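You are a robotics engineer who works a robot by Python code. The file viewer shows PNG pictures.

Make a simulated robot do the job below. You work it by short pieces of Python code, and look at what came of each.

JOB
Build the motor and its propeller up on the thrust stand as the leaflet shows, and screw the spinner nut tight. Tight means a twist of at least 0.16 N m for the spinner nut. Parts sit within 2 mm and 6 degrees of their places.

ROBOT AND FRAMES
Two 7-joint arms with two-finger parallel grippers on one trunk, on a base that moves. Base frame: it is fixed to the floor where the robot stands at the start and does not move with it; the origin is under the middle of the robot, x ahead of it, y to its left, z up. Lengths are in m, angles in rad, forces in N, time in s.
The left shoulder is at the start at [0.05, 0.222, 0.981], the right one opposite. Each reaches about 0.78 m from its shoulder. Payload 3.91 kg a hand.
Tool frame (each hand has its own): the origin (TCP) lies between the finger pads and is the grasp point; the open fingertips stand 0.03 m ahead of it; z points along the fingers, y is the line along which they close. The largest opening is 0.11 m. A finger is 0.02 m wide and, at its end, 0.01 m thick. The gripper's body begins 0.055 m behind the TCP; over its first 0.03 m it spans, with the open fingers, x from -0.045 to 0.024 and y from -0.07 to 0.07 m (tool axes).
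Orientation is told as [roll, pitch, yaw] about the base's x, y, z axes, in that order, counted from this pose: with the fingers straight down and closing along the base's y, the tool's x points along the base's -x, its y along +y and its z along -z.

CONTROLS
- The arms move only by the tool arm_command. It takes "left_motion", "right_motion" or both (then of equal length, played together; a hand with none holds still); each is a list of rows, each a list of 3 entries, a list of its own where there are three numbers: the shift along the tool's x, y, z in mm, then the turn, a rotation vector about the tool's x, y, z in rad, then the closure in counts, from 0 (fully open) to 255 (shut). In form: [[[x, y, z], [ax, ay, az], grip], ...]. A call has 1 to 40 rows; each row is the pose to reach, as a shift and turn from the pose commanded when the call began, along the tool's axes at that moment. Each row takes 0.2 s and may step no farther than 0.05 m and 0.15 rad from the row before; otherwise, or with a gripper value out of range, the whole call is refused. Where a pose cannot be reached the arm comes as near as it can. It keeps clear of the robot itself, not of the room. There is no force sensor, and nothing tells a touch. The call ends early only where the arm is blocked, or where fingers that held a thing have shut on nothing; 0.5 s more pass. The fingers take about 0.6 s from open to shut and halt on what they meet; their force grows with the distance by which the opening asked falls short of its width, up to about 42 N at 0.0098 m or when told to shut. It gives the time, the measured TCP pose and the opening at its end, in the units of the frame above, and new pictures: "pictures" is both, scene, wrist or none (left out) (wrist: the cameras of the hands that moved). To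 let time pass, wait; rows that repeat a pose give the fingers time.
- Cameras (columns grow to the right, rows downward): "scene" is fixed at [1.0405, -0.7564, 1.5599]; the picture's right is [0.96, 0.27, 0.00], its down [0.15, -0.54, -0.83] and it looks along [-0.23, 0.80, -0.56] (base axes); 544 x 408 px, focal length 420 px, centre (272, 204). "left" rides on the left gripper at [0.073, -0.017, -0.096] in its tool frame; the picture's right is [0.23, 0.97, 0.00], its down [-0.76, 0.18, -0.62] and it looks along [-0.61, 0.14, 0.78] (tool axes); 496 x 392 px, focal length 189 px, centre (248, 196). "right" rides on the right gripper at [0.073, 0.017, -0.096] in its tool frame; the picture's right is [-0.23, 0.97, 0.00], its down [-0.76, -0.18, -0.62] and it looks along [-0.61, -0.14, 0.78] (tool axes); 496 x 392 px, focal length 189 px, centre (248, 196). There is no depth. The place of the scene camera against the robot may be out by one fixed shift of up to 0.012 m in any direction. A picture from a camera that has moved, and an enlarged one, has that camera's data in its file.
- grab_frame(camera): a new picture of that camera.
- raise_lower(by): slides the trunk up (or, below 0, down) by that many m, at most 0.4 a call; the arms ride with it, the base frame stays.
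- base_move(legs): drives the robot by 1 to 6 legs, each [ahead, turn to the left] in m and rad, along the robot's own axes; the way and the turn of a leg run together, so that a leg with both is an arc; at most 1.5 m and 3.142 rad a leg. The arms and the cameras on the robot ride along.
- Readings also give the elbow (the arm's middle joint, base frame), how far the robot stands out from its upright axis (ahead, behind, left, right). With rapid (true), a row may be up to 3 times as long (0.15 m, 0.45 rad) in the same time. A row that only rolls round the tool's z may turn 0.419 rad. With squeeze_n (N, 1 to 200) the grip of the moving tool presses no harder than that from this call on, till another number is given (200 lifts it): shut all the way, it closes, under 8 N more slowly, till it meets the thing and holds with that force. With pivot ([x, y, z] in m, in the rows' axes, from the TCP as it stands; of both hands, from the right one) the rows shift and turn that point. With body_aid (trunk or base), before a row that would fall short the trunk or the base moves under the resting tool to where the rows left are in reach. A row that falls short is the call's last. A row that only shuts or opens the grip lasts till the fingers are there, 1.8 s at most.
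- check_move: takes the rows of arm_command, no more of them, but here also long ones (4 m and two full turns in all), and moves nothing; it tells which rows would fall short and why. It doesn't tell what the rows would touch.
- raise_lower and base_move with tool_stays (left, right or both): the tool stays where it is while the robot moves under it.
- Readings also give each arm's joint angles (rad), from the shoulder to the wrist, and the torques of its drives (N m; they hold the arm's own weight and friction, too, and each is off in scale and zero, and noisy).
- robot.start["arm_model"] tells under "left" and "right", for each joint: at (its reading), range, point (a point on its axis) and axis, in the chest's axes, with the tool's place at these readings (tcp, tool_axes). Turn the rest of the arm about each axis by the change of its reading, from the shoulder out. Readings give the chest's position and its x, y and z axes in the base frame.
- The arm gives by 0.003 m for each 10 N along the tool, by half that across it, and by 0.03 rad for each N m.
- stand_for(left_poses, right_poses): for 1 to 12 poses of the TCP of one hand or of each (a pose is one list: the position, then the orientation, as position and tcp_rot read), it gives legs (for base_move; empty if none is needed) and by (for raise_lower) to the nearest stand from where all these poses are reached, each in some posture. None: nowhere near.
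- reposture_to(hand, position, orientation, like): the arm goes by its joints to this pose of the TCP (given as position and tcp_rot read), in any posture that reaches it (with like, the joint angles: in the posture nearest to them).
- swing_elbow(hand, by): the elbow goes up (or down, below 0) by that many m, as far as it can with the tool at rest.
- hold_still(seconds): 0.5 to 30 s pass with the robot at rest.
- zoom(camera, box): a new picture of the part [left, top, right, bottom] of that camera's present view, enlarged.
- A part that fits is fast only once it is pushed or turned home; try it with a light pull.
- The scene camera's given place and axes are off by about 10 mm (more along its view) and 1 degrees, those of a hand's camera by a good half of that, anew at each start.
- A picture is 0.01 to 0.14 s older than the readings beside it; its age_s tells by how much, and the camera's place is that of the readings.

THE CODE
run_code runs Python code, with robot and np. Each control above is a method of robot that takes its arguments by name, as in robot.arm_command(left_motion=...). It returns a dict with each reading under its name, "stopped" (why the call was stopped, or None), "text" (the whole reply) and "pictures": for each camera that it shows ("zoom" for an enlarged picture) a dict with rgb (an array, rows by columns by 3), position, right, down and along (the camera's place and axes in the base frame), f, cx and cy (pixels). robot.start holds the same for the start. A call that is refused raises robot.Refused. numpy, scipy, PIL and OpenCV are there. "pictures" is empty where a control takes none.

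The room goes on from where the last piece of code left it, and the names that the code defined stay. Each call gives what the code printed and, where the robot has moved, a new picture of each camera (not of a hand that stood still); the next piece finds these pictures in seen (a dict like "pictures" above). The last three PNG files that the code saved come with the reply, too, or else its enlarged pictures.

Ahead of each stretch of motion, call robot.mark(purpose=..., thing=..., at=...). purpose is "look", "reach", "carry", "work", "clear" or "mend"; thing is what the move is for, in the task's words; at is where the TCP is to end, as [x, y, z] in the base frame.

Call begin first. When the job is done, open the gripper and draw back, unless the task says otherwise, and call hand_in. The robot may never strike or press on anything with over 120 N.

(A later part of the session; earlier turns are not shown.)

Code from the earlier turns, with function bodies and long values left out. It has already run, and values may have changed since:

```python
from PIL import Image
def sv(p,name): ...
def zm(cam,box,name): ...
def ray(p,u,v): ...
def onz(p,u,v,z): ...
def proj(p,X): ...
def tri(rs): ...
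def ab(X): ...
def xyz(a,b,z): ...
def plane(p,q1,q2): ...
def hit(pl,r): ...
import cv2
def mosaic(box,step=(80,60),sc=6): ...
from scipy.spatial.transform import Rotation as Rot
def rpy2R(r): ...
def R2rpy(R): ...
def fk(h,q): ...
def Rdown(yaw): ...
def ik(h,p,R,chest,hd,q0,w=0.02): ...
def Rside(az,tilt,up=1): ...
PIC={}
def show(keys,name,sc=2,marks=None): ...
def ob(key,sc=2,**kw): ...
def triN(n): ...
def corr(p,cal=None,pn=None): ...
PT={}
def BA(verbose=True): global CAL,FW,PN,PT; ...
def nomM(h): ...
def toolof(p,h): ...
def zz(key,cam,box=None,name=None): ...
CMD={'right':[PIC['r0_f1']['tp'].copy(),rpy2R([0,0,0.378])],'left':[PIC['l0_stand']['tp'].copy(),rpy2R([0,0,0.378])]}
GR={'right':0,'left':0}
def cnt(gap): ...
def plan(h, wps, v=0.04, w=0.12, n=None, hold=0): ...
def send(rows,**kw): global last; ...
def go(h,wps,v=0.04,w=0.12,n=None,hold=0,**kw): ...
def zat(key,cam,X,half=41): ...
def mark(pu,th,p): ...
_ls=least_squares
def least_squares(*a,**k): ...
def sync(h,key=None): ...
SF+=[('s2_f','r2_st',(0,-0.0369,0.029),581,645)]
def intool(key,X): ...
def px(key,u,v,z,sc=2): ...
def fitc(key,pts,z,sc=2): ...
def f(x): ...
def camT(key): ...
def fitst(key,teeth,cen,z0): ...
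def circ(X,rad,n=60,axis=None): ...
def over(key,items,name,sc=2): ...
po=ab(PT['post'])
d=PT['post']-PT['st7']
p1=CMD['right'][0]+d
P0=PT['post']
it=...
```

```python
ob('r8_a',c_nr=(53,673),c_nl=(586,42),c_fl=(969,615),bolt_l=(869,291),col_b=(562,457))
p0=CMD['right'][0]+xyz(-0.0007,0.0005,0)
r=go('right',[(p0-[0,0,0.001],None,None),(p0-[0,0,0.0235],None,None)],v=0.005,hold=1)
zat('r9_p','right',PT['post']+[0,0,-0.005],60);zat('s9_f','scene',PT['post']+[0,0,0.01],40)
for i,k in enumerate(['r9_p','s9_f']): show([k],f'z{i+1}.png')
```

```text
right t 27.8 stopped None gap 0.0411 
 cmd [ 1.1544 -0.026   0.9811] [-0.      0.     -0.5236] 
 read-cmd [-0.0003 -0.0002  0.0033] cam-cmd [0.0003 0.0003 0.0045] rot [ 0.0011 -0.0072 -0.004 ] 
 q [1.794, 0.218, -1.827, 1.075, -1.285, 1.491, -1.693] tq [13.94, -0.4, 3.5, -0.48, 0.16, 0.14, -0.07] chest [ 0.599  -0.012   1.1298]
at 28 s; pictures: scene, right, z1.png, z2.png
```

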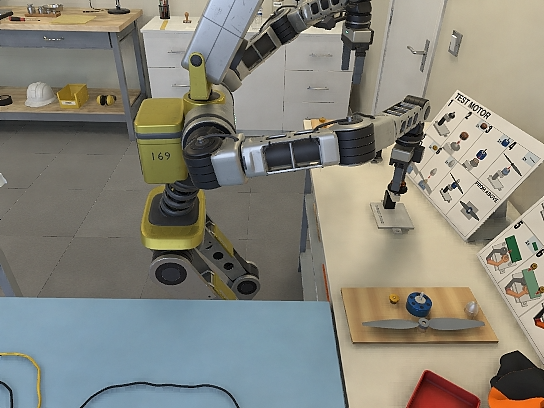

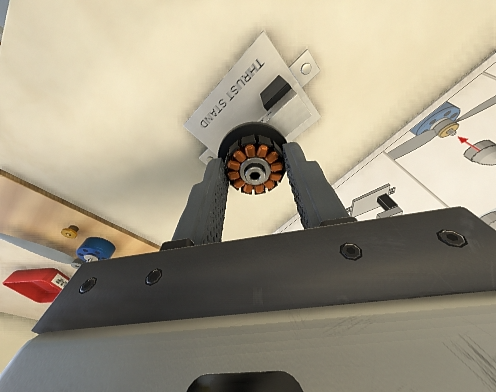

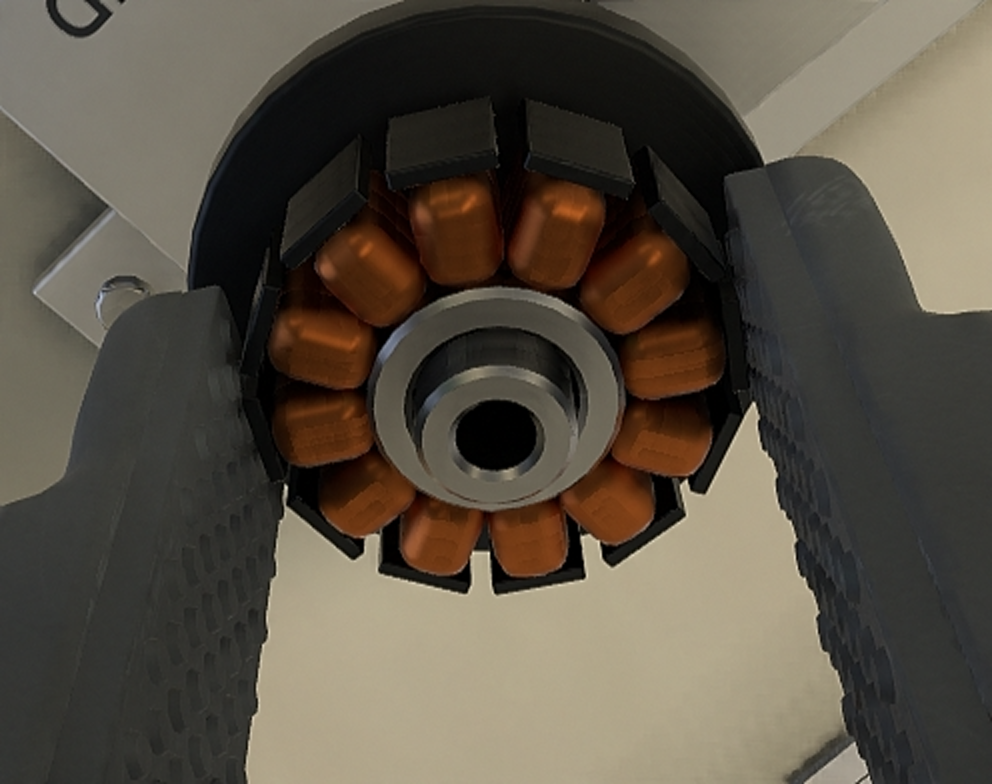

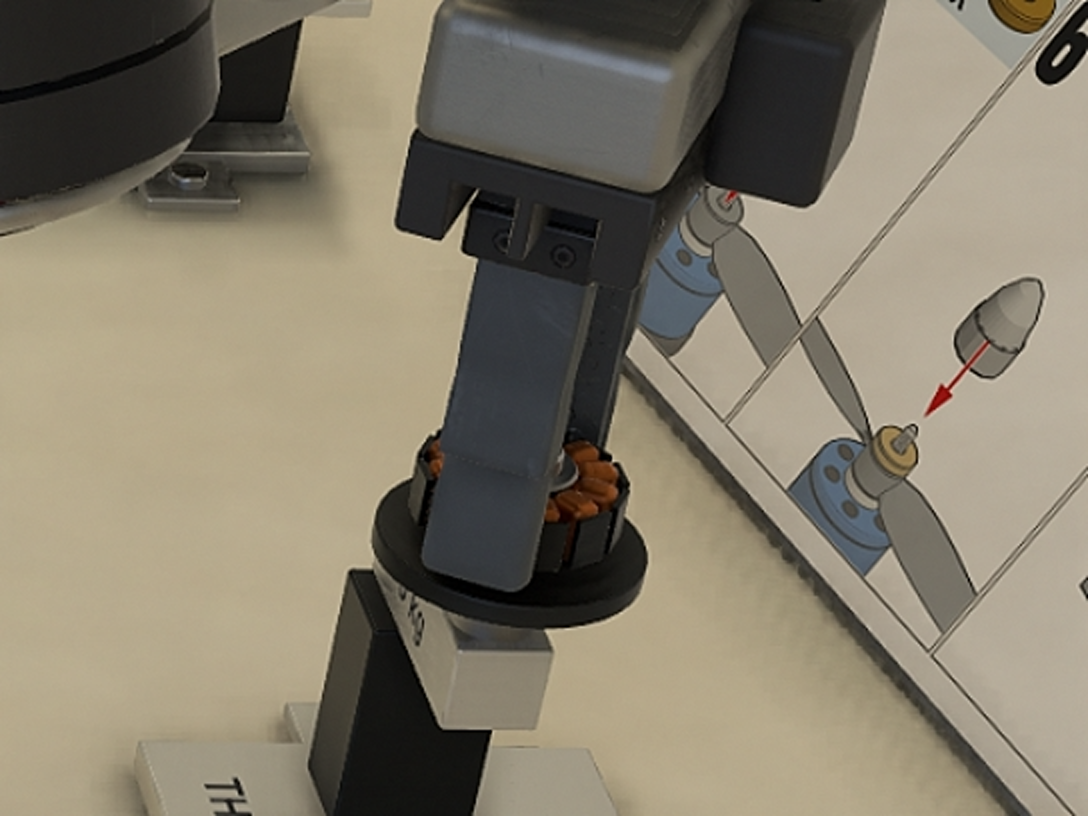

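```python
def onaxis(key,u,v,X=None,sc=2):
    X=PT['post'] if X is None else X
    o,d=ray(corr(PIC[key]),(u+.5)/sc,(v+.5)/sc);t=((X-o)[:2]@d[:2])/(d[:2]@d[:2]);P=o+t*d;return P[2],np.linalg.norm((P-X)[:2])
print(onaxis('r9_p',496,441),onaxis('r9_p',497,404))
mark('work','stator of the motor',CMD['right'][0]+[0,0,0.003])
pc=CMD['right'][0].copy()
r=go('right',[(pc-[0,0,0.006],None,None)],n=3,hold=1)
p=PIC['r9_p'];k=188.9/p['f'];BX=[248-p['cx']*k,196-p['cy']*k,248+(496-p['cx'])*k,196+(392-p['cy'])*k];print(BX)
zz('r10_p','right',BX);zat('s10_f','scene',PT['post']+[0,0,0.01],40)
for i,k in enumerate(['r10_p','s10_f']): show([k],f'z{i+1}.png')
```

```text
(np.float64(0.9720645066035489), np.float64(4.00974307701736e-05)) (np.float64(0.9665599072878721), np.float64(0.00031465653173651226))
right t 28.6 stopped None gap 0.0411 
 cmd [ 1.1544 -0.026   0.9751] [-0.      0.     -0.5236] 
 read-cmd [-0.0003 -0.0002  0.0092] cam-cmd [0.0002 0.0004 0.0105] rot [ 0.0008 -0.0078 -0.0046] 
 q [1.791, 0.215, -1.826, 1.066, -1.286, 1.492, -1.696] tq [7.75, -1.73, 1.54, 0.06, 0.07, -0.79, -0.06] chest [ 0.5982 -0.0123  1.1294]
[194.89762637926611, 122.99938414164741, 315.1111239414935, 218.00682576340776]
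at 29 s; pictures: scene, z1.png, z2.png
```

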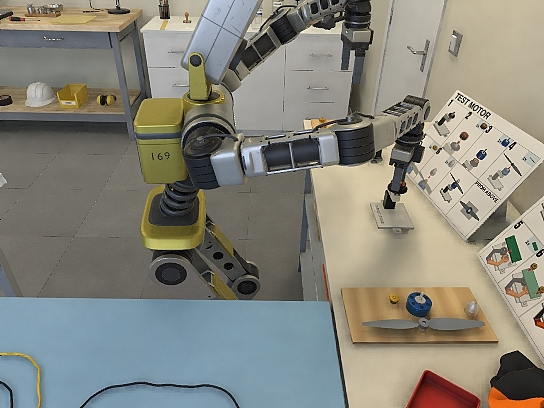

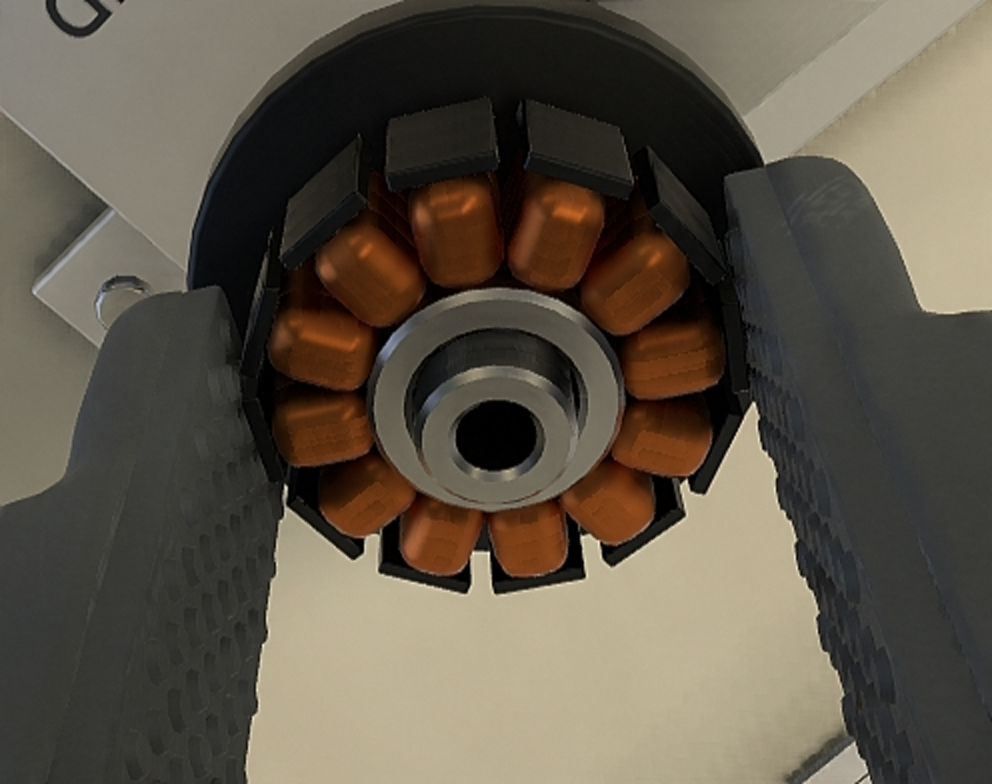

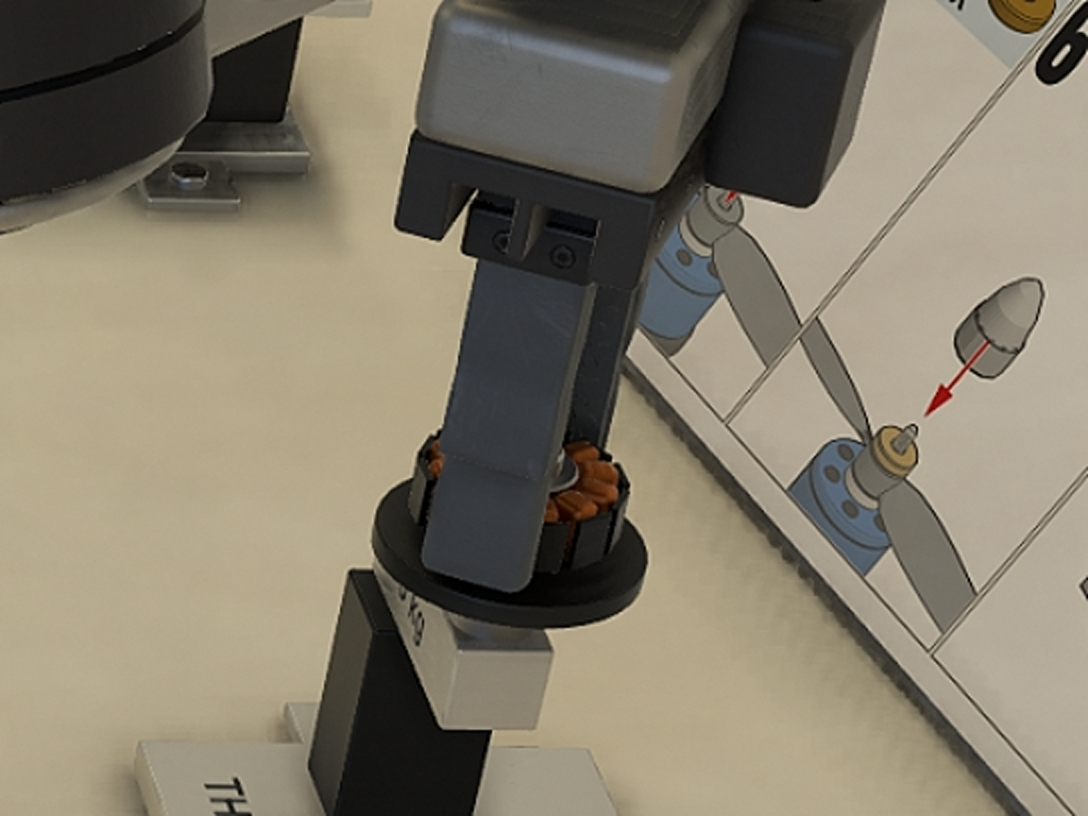

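```python
p=pc.copy();p[2]=0.9875
r=go('right',[(p,None,None)],n=3,hold=1)
zz('r11_p','right',BX);show(['r11_p'],'z1.png')
```

```text
right t 29.6 stopped None gap 0.0411 
 cmd [ 1.1544 -0.026   0.9875] [-0.      0.     -0.5236] 
 read-cmd [ 0.0008  0.0005 -0.0001] cam-cmd [0.0005 0.0014 0.0008] rot [-0.0001 -0.0047 -0.002 ] 
 q [1.796, 0.215, -1.824, 1.063, -1.281, 1.503, -1.7] tq [18.17, -0.02, 5.39, -2.4, 0.08, 0.05, -0.14] chest [ 0.6    -0.0107  1.1308]
at 30 s; pictures: scene, right, z1.png
```

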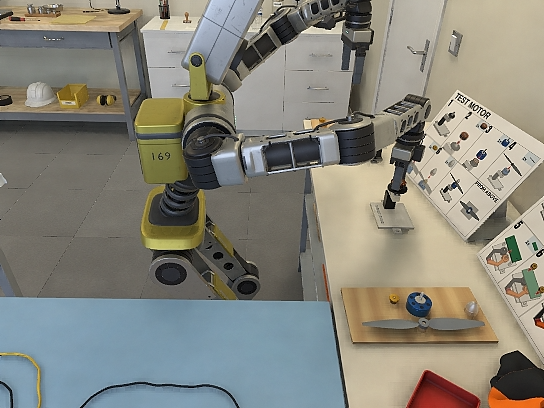

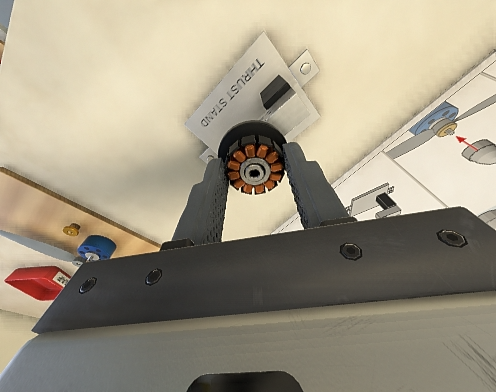

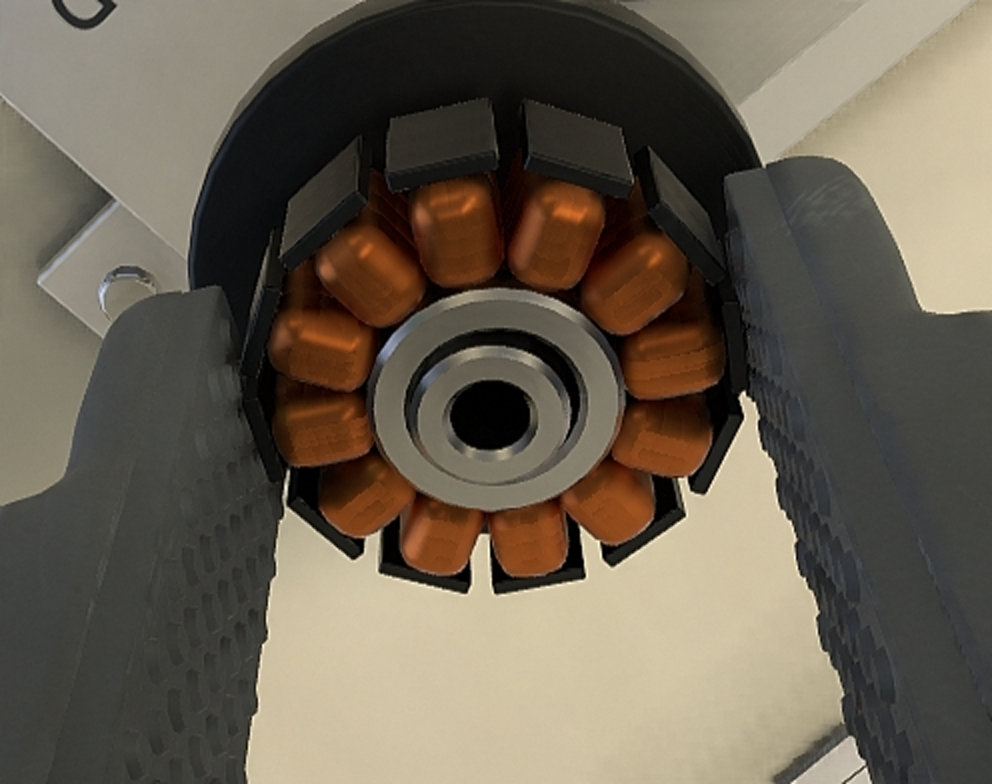

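```python
def cylz(key,u,v,cen,rad,far=True,tool=True):
    c=camT(key) if tool else corr(PIC[key]);o,d=ray(c,(u+.5)/2,(v+.5)/2);q=o[:2]-np.array(cen)[:2]
    A=d[:2]@d[:2];B=q@d[:2];C=q@q-rad**2;t=(-B+(1 if far else -1)*np.sqrt(max(B*B-A*C,0)))/A;return (o+t*d)[2]
cen=(-0.0008,0.0002)
c=camT('r7_p');w=lambda u1,u2,v,z:np.linalg.norm(onz(c,u1/2,v/2,z)-onz(c,u2/2,v/2,z))
print('bore',w(429,597,650,0.019),'chamfer',w(423,606,652,0.0184))
print('top',cylz('r7_p',512,732,cen,0.0074),cylz('r7_p',512,722,cen,0.0068),'bottom',cylz('r7_p',508,638,cen,0.0068))
print('post top in r10',cylz('r10_p',496,441,cen,0),'ring',cylz('r10_p',497,405,cen,0),'disc',cylz('r10_p',490,21,cen,0.0265,False))
pc7=intool('r7_p',PT['post']);print('r7: post',cylz('r7_p',500,266,pc7,0),'shoulder',cylz('r7_p',497,219,pc7,0),'disc',cylz('r7_p',495,5,pc7,0.0265,False))
print('scene: post',onaxis('s_stand',563,113),'shoulder',onaxis('s_stand',547,190),'disc',onaxis('s_stand',545,196))
print('r4',onaxis('r4_p',758,390),onaxis('r4_p',636,317))
zz('r11_l','right',[320,160,440,255]);zz('r11_m','right',[390,60,496,160]);zz('l11','left',[130,150,270,260])
for i,k in enumerate(['r11_l','r11_m','l11']): show([k],f'z{i+1}.png')
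```

```text
bore 0.013632914864225866 chamfer 0.014782246450532544
top 0.01770356149217847 0.01830151577425547 bottom 0.031947382316025924
post top in r10 0.012788554385747941 ring 0.018149546322553167 disc 0.030550259605382088
r7: post 0.11482309579958401 shoulder 0.13491158953266696 disc 0.13584387490629118
scene: post (np.float64(0.9699611260187837), np.float64(2.480906209882454e-05)) shoulder (np.float64(0.9506323390523386), np.float64(0.00024532744472033395)) disc (np.float64(0.9490745656818869), np.float64(0.00011426705015988111))
r4 (np.float64(0.9699172369141474), np.float64(9.400835099361309e-05)) (np.float64(0.950637440627181), np.float64(0.00021252564199219693))
at 30 s; pictures: z1.png, z2.png, z3.png
```

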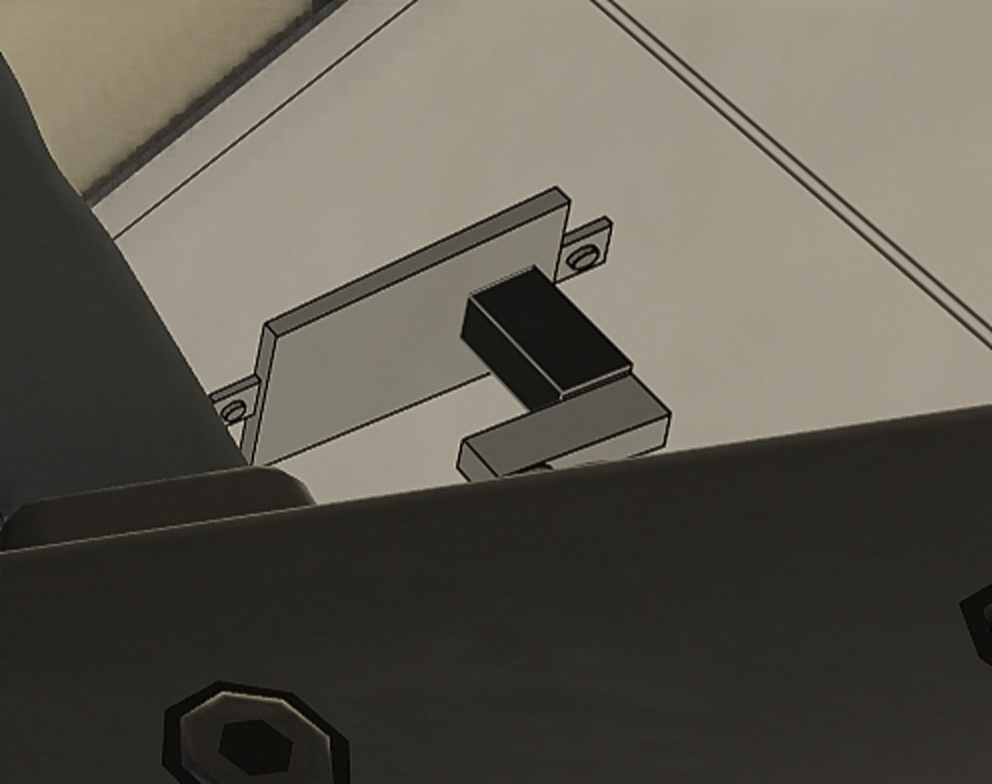

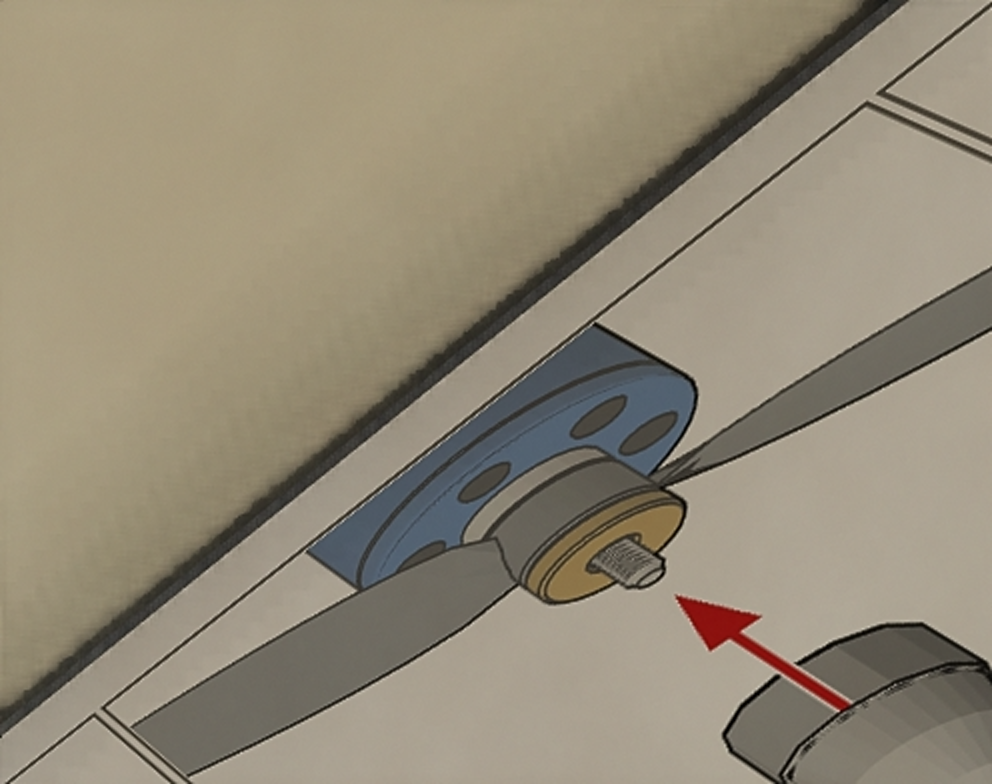

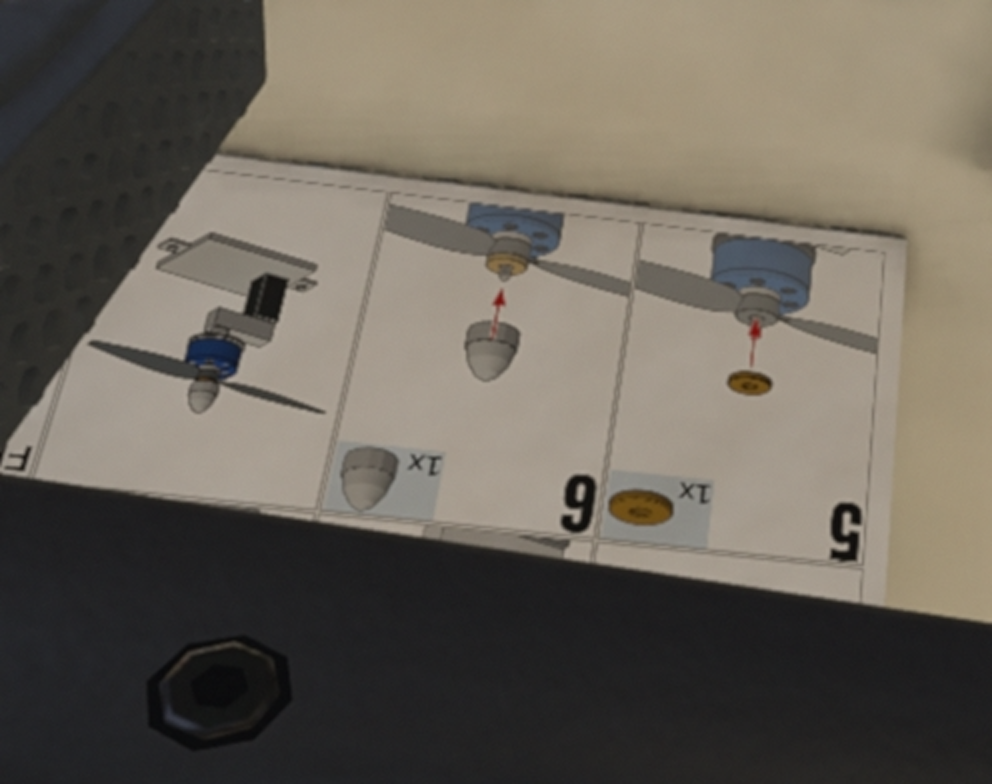

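```python
pc=CMD['right'][0]+CMD['right'][1]@np.array([0,-0.0003,0])
def atz(p,z): q=np.array(p,float).copy();q[2]=z;return q
def chain(h,segs):
    # several planned stretches, joined into one call
    p0,R0=CMD[h];g0=GR[h];out=[]
    for sg in segs:
        if isinstance(sg,int):
            out.append([out[-1][0],out[-1][1],sg] if out else [[0,0,0],[0,0,0],sg]);GR[h]=sg;continue
        wps,kw=sg;p1,R1=CMD[h]
        for rw in plan(h,wps,**kw):
            p=p1+R1@np.array(rw[0])/1000;R=R1@Rot.from_rotvec(rw[1]).as_matrix()
            out.append([[float(a) for a in R0.T@(p-p0)*1000],[float(a) for a in Rot.from_matrix(R0.T@R).as_rotvec()],rw[2]])
        CMD[h]=[p,R];GR[h]=out[-1][2]
    CMD[h]=[p0,R0];GR[h]=g0;return out
r=send({'right':chain('right',[([(atz(pc,1.005),None,None)],dict(n=4)),([(atz(pc,0.968),None,None)],dict(n=9,hold=2))])})
zz('r12_p','right',BX);show(['r12_p'],'z1.png')
```

```text
right t 32.6 stopped None gap 0.0411 
 cmd [ 1.1542 -0.0263  0.968 ] [-0.      0.     -0.5236] 
 read-cmd [0.0026 0.0002 0.0132] cam-cmd [0.0007 0.0009 0.0132] rot [ 0.0005 -0.014  -0.0036] 
 q [1.782, 0.218, -1.82, 1.07, -1.3, 1.487, -1.691] tq [4.62, -1.52, -0.13, 0.85, 0.32, -0.14, -0.08] chest [ 0.5981 -0.0106  1.1299]
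at 33 s; pictures: scene, right, z1.png
```

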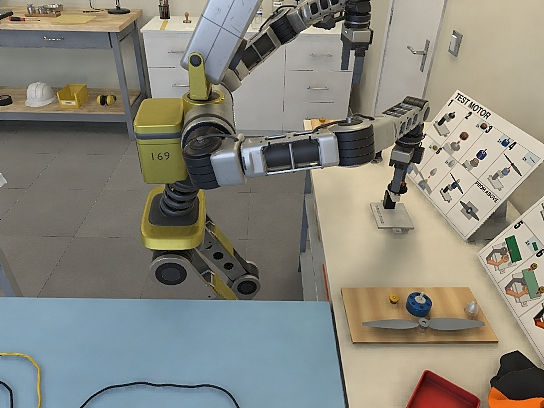

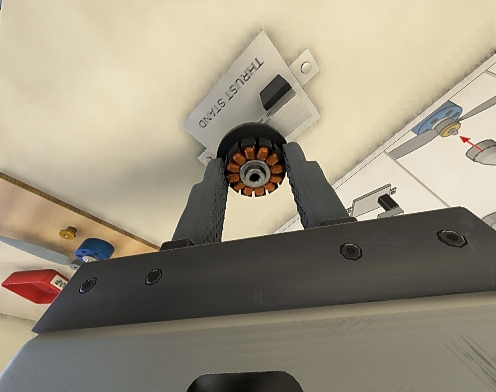

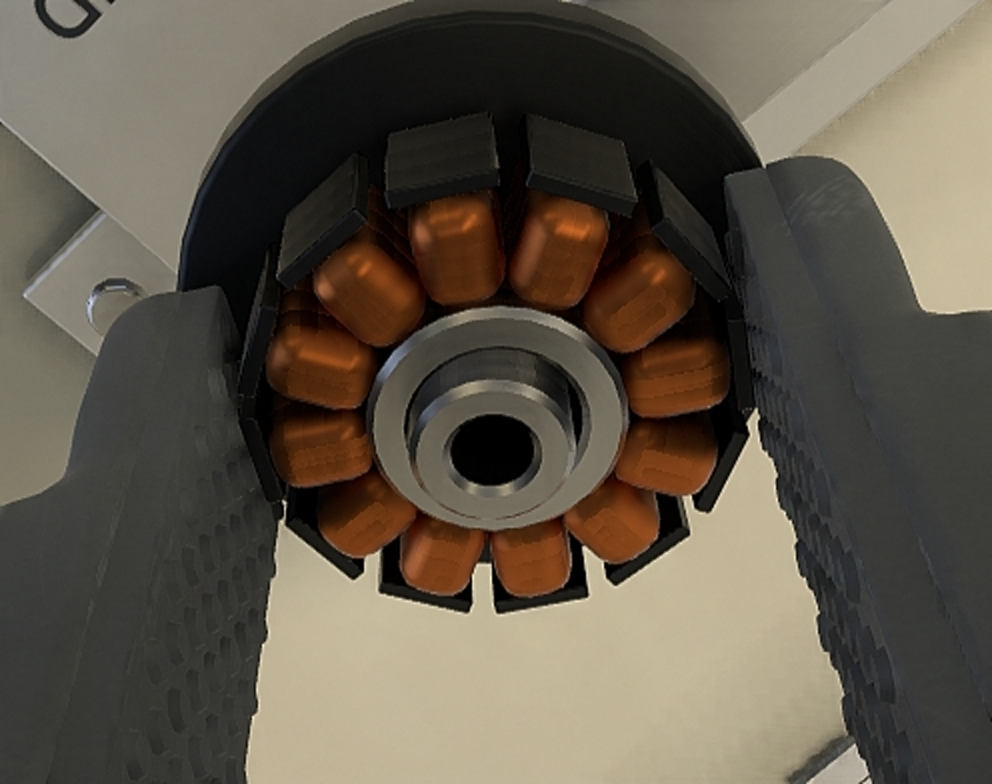

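```python
r=go('right',[(atz(pc,0.9829),None,None)],n=4,hold=1)
zz('r13_p','right',BX);show(['r12_p','r13_p'],'z1.png',sc=1.5)
```

```text
right t 33.8 stopped None gap 0.0411 
 cmd [ 1.1542 -0.0263  0.9829] [-0.      0.     -0.5236] 
 read-cmd [0.0016 0.0004 0.0009] cam-cmd [ 0.0013  0.0005 -0.0001] rot [-0.0001 -0.0037 -0.0013] 
 q [1.785, 0.218, -1.817, 1.068, -1.293, 1.501, -1.696] tq [18.05, -0.39, 5.39, -2.13, 0.02, 0.05, -0.06] chest [ 0.5997 -0.0101  1.1308]
at 34 s; pictures: scene, z1.png
```

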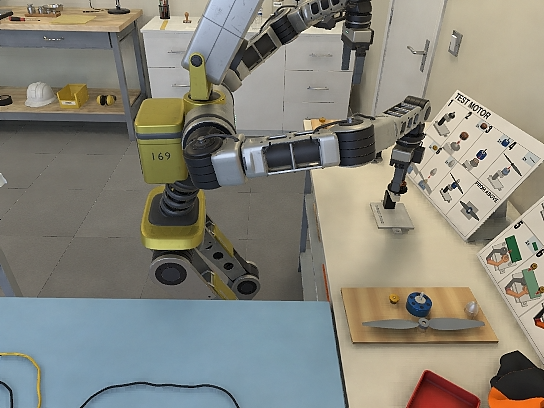

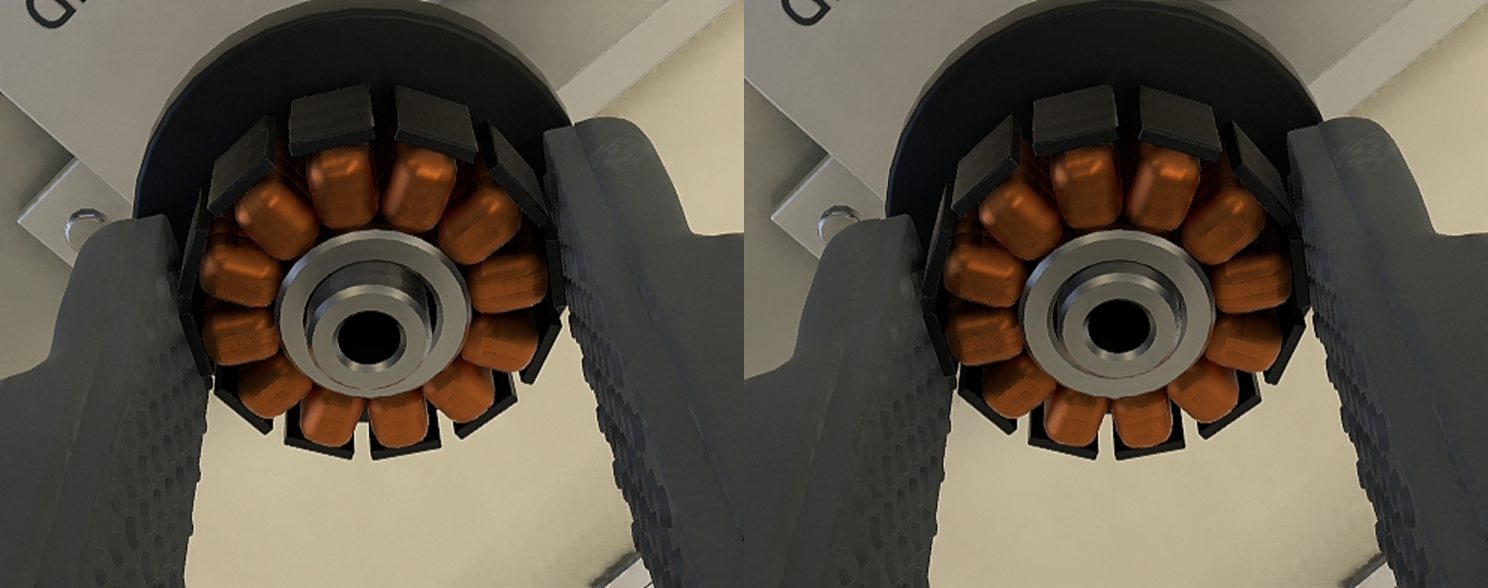

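```python
BA(False)
bc=np.mean([PT['h1'],PT['h4'],PT['h3'],PT['h6']],0);print(ab(bc),ab(PT['shaft']))
mark('clear','stator of the motor',atz(pc,1.03))
r=send({'right':chain('right',[([(atz(pc,0.9805),None,None)],dict(n=1,hold=1)),cnt(0.058)])})
Rb=Rdown(np.radians(-64.15))
mark('reach','bell (rotor) of the motor',atz(bc,0.8927))
r=go('right',[(atz(pc,1.025),None,cnt(0.062)),(xyz(1.147,-0.12,1.035),Rdown(-0.7),None),(xyz(1.129,-0.365,0.975),Rb,cnt(0.066)),(atz(bc,0.925),Rb,None)],hold=1)
zat('r14','right',bc,70);zat('s14','scene',bc+[0,0,0.015],45);zat('s14_s','scene',PT['post']+[0,0,-0.01],35)
for i,k in enumerate(['r14','s14','s14_s']): show([k],f'z{i+1}.png')
print(intool('r14',bc),proj(corr(PIC['r14']),PT['shaft'])*2)
```

```text
[ 1.128  -0.3767  0.8816] [ 1.1279 -0.3764  0.9067]
right t 34.6 stopped None gap 0.0578 
 cmd [ 1.1542 -0.0263  0.9805] [-0.      0.     -0.5236] 
 read-cmd [-0.0001  0.0012  0.0009] cam-cmd [0.0001 0.0009 0.0011] rot [-0.     -0.0028 -0.0025] 
 q [1.782, 0.22, -1.819, 1.073, -1.297, 1.496, -1.693] tq [17.25, -0.61, 5.22, -2.46, 0.05, 0.12, -0.1] chest [ 0.5997 -0.0101  1.1309]
right t 37.8 stopped None gap 0.0651 
 cmd [ 1.128  -0.3767  0.925 ] [ 0.      0.     -1.1196] 
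 read-cmd [-0.0008  0.0009  0.0012] cam-cmd [-0.0002  0.0007  0.    ] rot [-0.0015 -0.0014  0.0047] 
 q [1.798, 1.068, -1.957, 1.37, -1.426, 1.408, -1.653] tq [12.6, -1.83, 5.81, -1.15, -0.01, 0.0, -0.07] chest [ 0.5994 -0.0124  1.1315]
[-0.0006 -0.0002  0.0434] [500.8105 508.3806]
at 38 s; pictures: scene, right, z1.png, z2.png, z3.png
```

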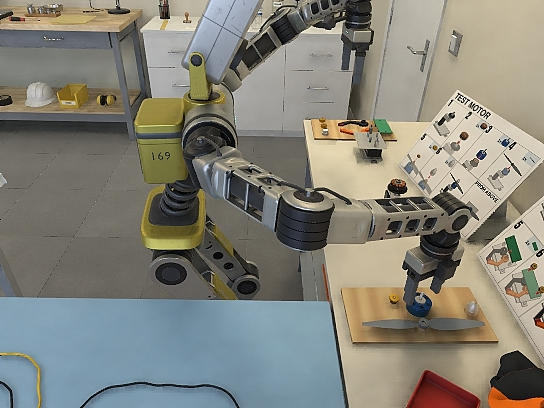

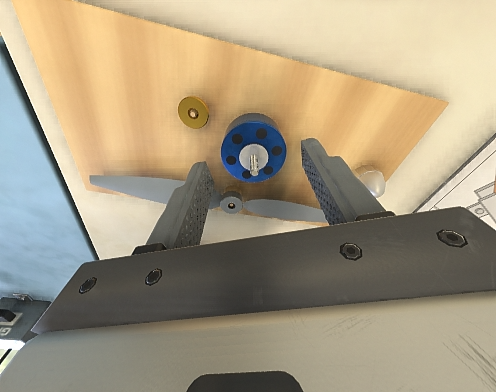

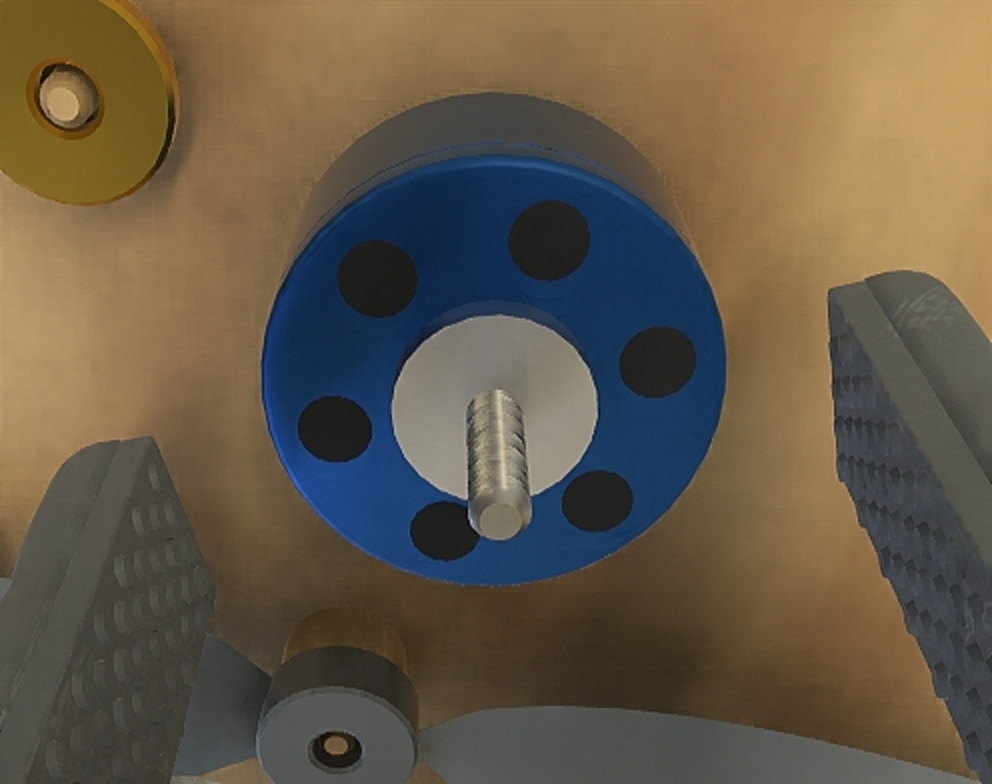

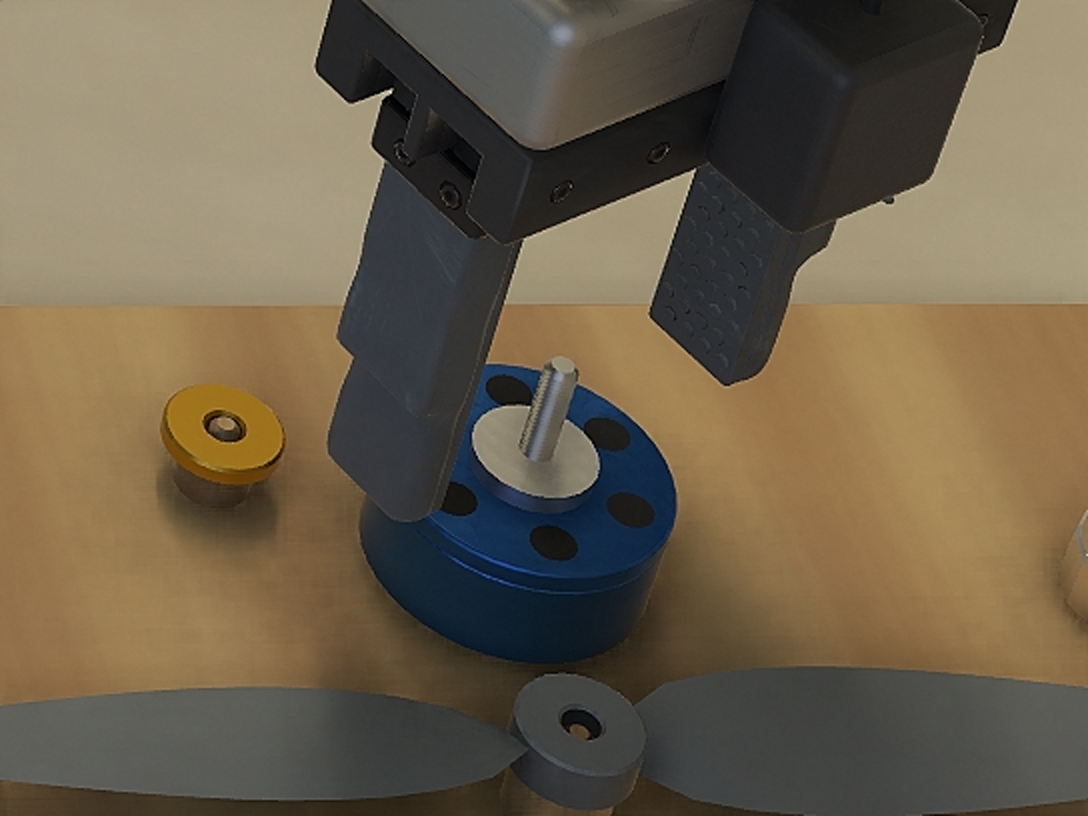

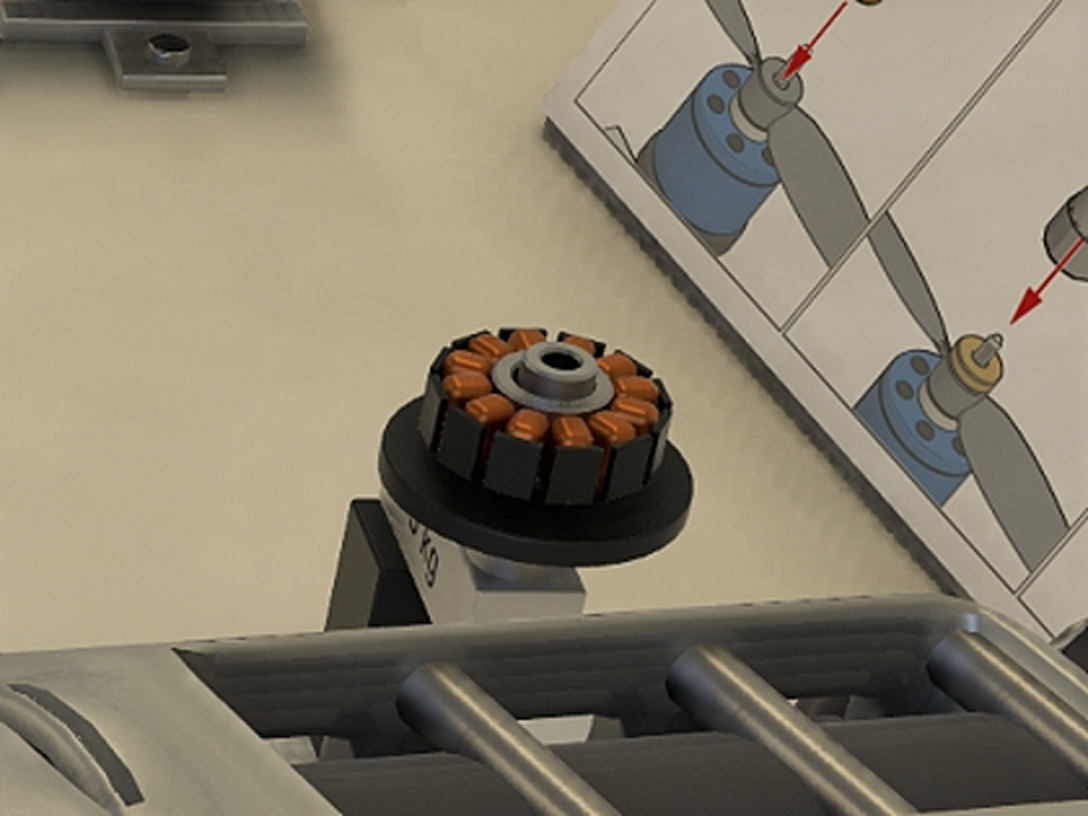

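```python
ob('r14',h2=(378,279),h3=(549,241),h4=(658,362),h5=(597,501),h6=(445,531),h1=(335,429),shaft=(500,519),prop=(336,750),washer=(65,100))
ob('s14',h4=(607,434),h5=(631,510),h6=(554,543),shaft=(562,364),prop=(580,722),washer=(224,426))
SF+=[('s14','r14',(0.0097,0.0326,0.0287),648,316),('s14','r14',(-0.0097,0.0326,0.0287),726,387)]
zz('r14_n','right',[330,150,412,215]);zz('r14_w','right',[152,80,234,145]);zz('r14_p','right',[190,170,272,235])
BA(False)
bc=np.mean([PT['h%d'%i] for i in range(1,7)],0);t=intool('r14',bc);print(ab(bc),t,ab(PT['shaft']),ab(PT['prop']),ab(PT['washer']))
c=corr(PIC['r14']);tgt=CMD['right'][0]+(atz(bc,0.8927)-c['tp'])
r=send({'right':chain('right',[([(tgt,None,cnt(0.06))],dict(n=5,hold=1)),255])})
zz('r15','right',[185,120,325,230]);show(['r15'],'z1.png');show(['r14_n'],'z2.png');show(['r14_w','r14_p'],'z3.png',sc=1.5)
```

```text
[ 1.128  -0.3768  0.882 ] [-0.001  -0.0004  0.0428] [ 1.1278 -0.3765  0.9073] [ 1.1202 -0.4328  0.88  ] [ 1.079  -0.3591  0.8723]
right t 40.0 stopped None gap 0.0498 
 cmd [ 1.1282 -0.3779  0.893 ] [ 0.      0.     -1.1196] 
 read-cmd [0.0001 0.0014 0.0016] cam-cmd [ 0.0011  0.0013 -0.001 ] rot [-0.0006  0.0012 -0.0018] 
 q [1.756, 1.047, -2.014, 1.346, -1.414, 1.318, -1.656] tq [12.62, -2.11, 5.5, -1.07, 0.02, 0.07, -0.07] chest [ 0.5995 -0.0125  1.1315]
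at 40 s; pictures: scene, right, z1.png, z2.png, z3.png
```

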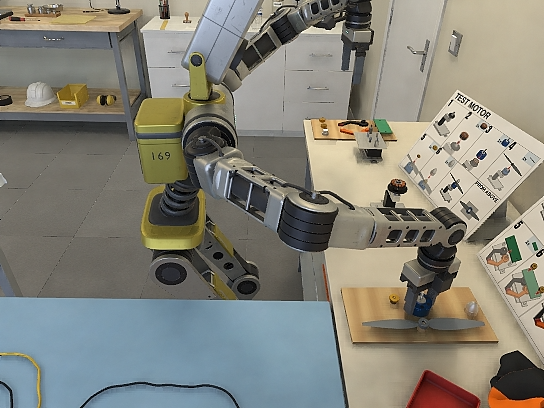

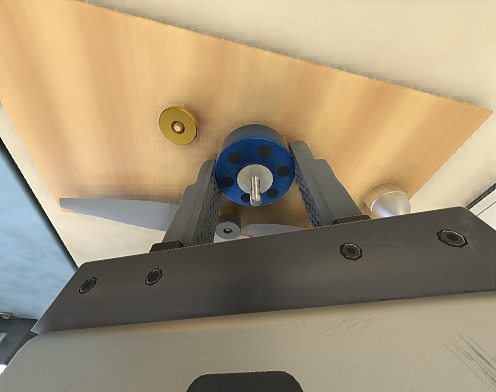

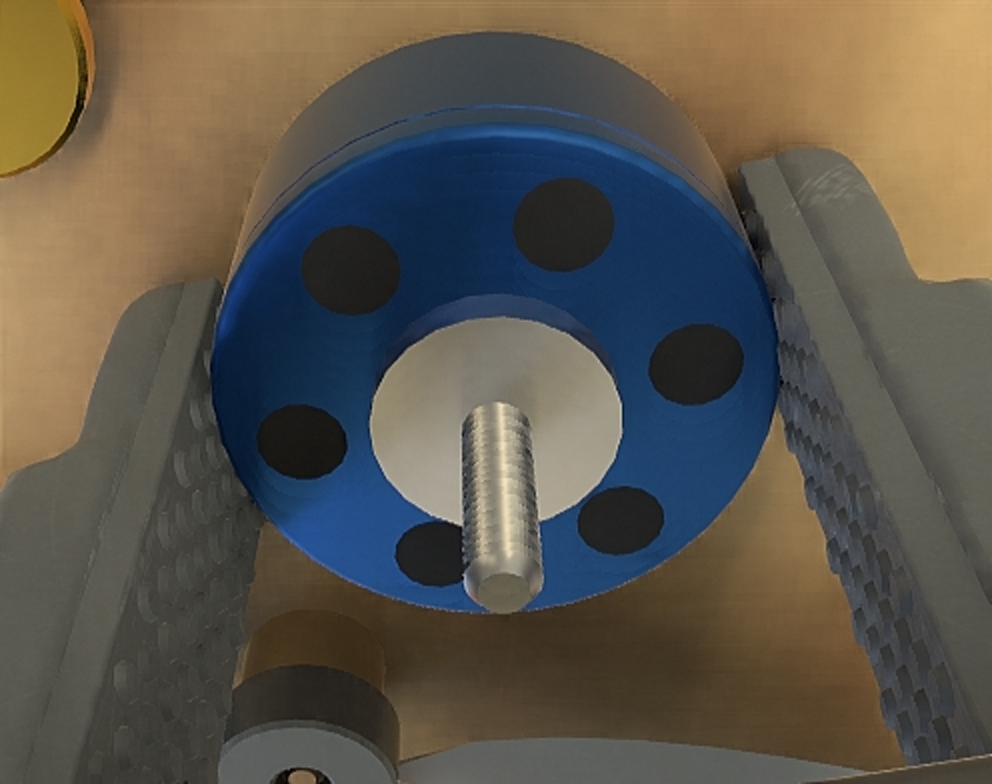

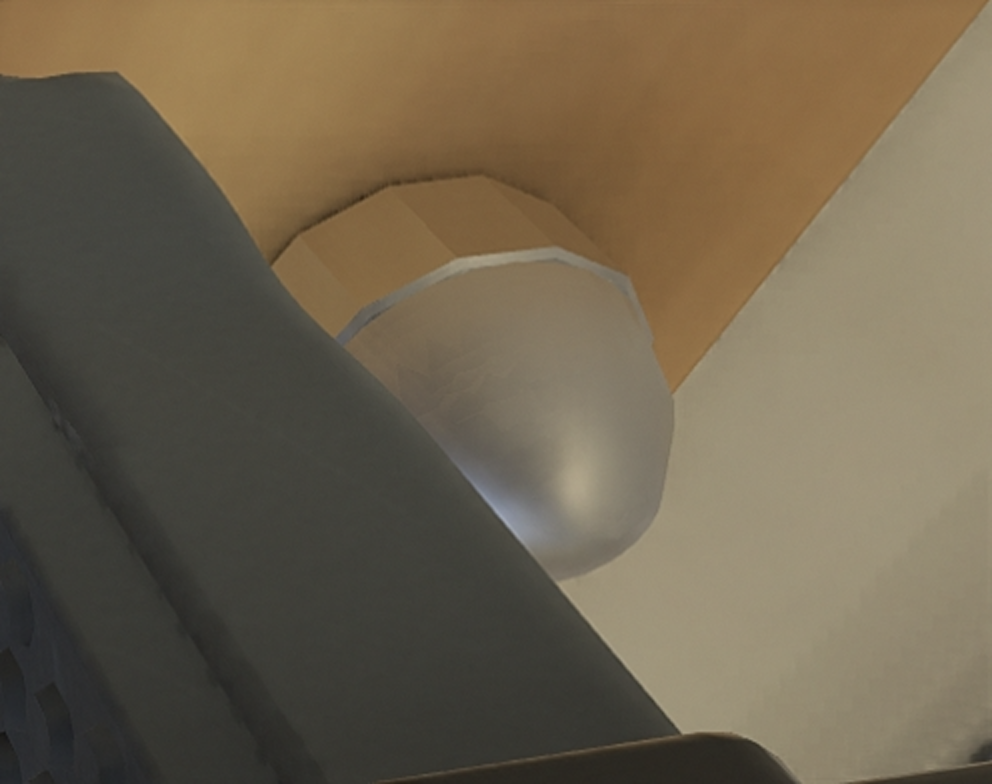

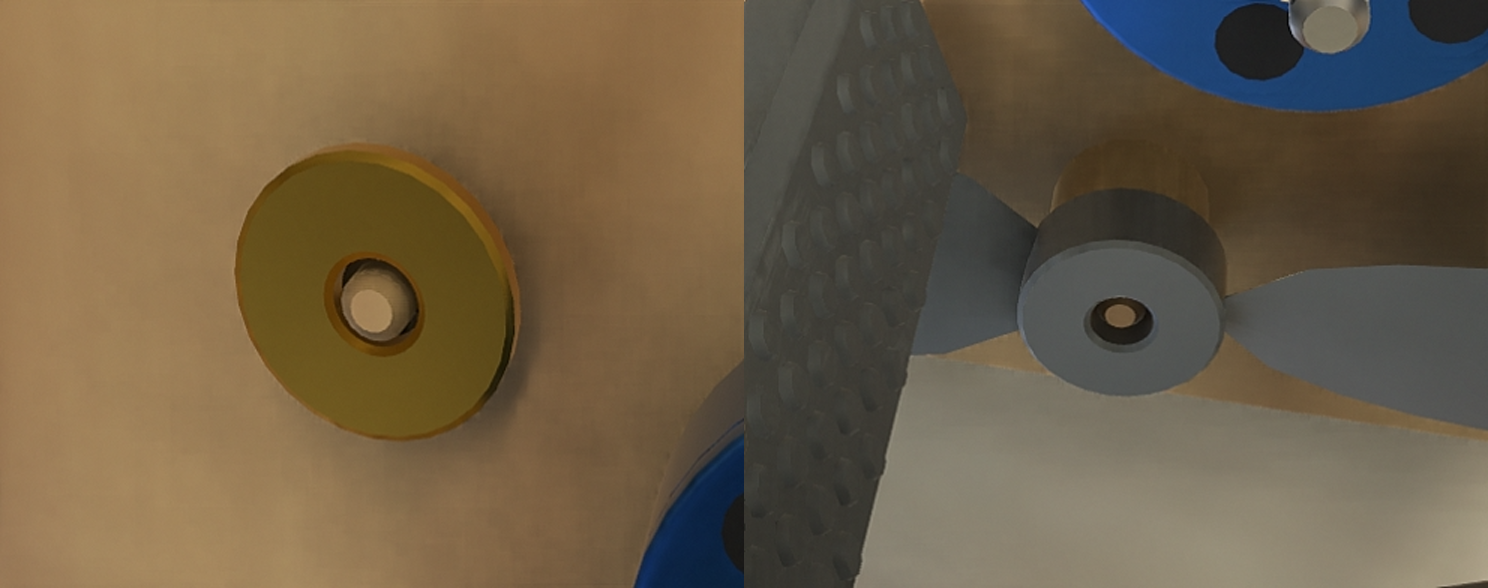

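```python
RH=np.mean([np.linalg.norm(PT['h%d'%i]-bc) for i in range(1,7)]);HS=PT['shaft'][2]-bc[2];print(RH,HS)
def fitbell(key,holes,tip,z0=0.011):
    c=camT(key)
    def f(x):
        R=Rot.from_rotvec([x[3],x[4],0]).as_matrix();r=[]
        for i,(u,v) in holes.items():
            an=x[5]+i*np.pi/3;r.append(proj(c,x[:3]+R@np.array([RH*np.cos(an),RH*np.sin(an),0]))-((u+.5)/2,(v+.5)/2))
        r.append(proj(c,x[:3]+R@np.array([0,0,-HS]))-(np.array(tip)+.5)/2);return np.concatenate(r)
    s=_ls(f,[0,0,z0,0,0,-0.5],x_scale=[.001,.001,.001,.05,.05,.05]);return s.x,np.abs(s.fun).max()
BT,e=fitbell('r15',dict(enumerate([(351,271),(564,226),(696,365),(621,521),(438,554),(302,443)])),(505,593));print(BT,e)
po=ab(PT['post']);Rb2=Rdown(np.radians(-60));off=Rb2@np.array([BT[0],BT[1],0])
mark('carry','bell (rotor) of the motor',atz(PT['post'],0.986))
p0=CMD['right'][0];p1=PT['post']-off-xyz(0.0005,0.0005,0)
r=go('right',[(atz(p0,0.935),None,None),(xyz(1.14,-0.2,1.015),Rb2,None),(atz(p1,1.05)-xyz(0.002,0.025,0),None,None),(atz(p1,1.022),None,None)],v=0.028,hold=1)
zz('r16','right',[175,95,335,222]);zat('s16','scene',PT['post']+[0,0,0.015],40);zat('s16_b','scene',bc,40)
for i,k in enumerate(['r16','s16','s16_b']): show([k],f'z{i+1}.png')
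```

```text
0.017963389181048613 0.025310398634198594
[ 0.0005 -0.0001  0.0103 -0.0023  0.0111 -0.5243] 0.5083056849155696
right t 44.0 stopped None gap 0.0498 
 cmd [ 1.1553 -0.0276  1.022 ] [ 0.      0.     -1.0472] 
 read-cmd [ 0.001  -0.0007  0.0019] cam-cmd [ 0.0003 -0.0005  0.0008] rot [ 0.0049 -0.0008  0.0013] 
 q [1.864, 0.209, -1.826, 1.035, -1.227, 1.555, -1.204] tq [17.2, 0.85, 5.01, -2.43, 0.05, -0.05, -0.13] chest [ 0.5995 -0.0125  1.1316]
at 44 s; pictures: scene, right, z1.png, z2.png, z3.png
```

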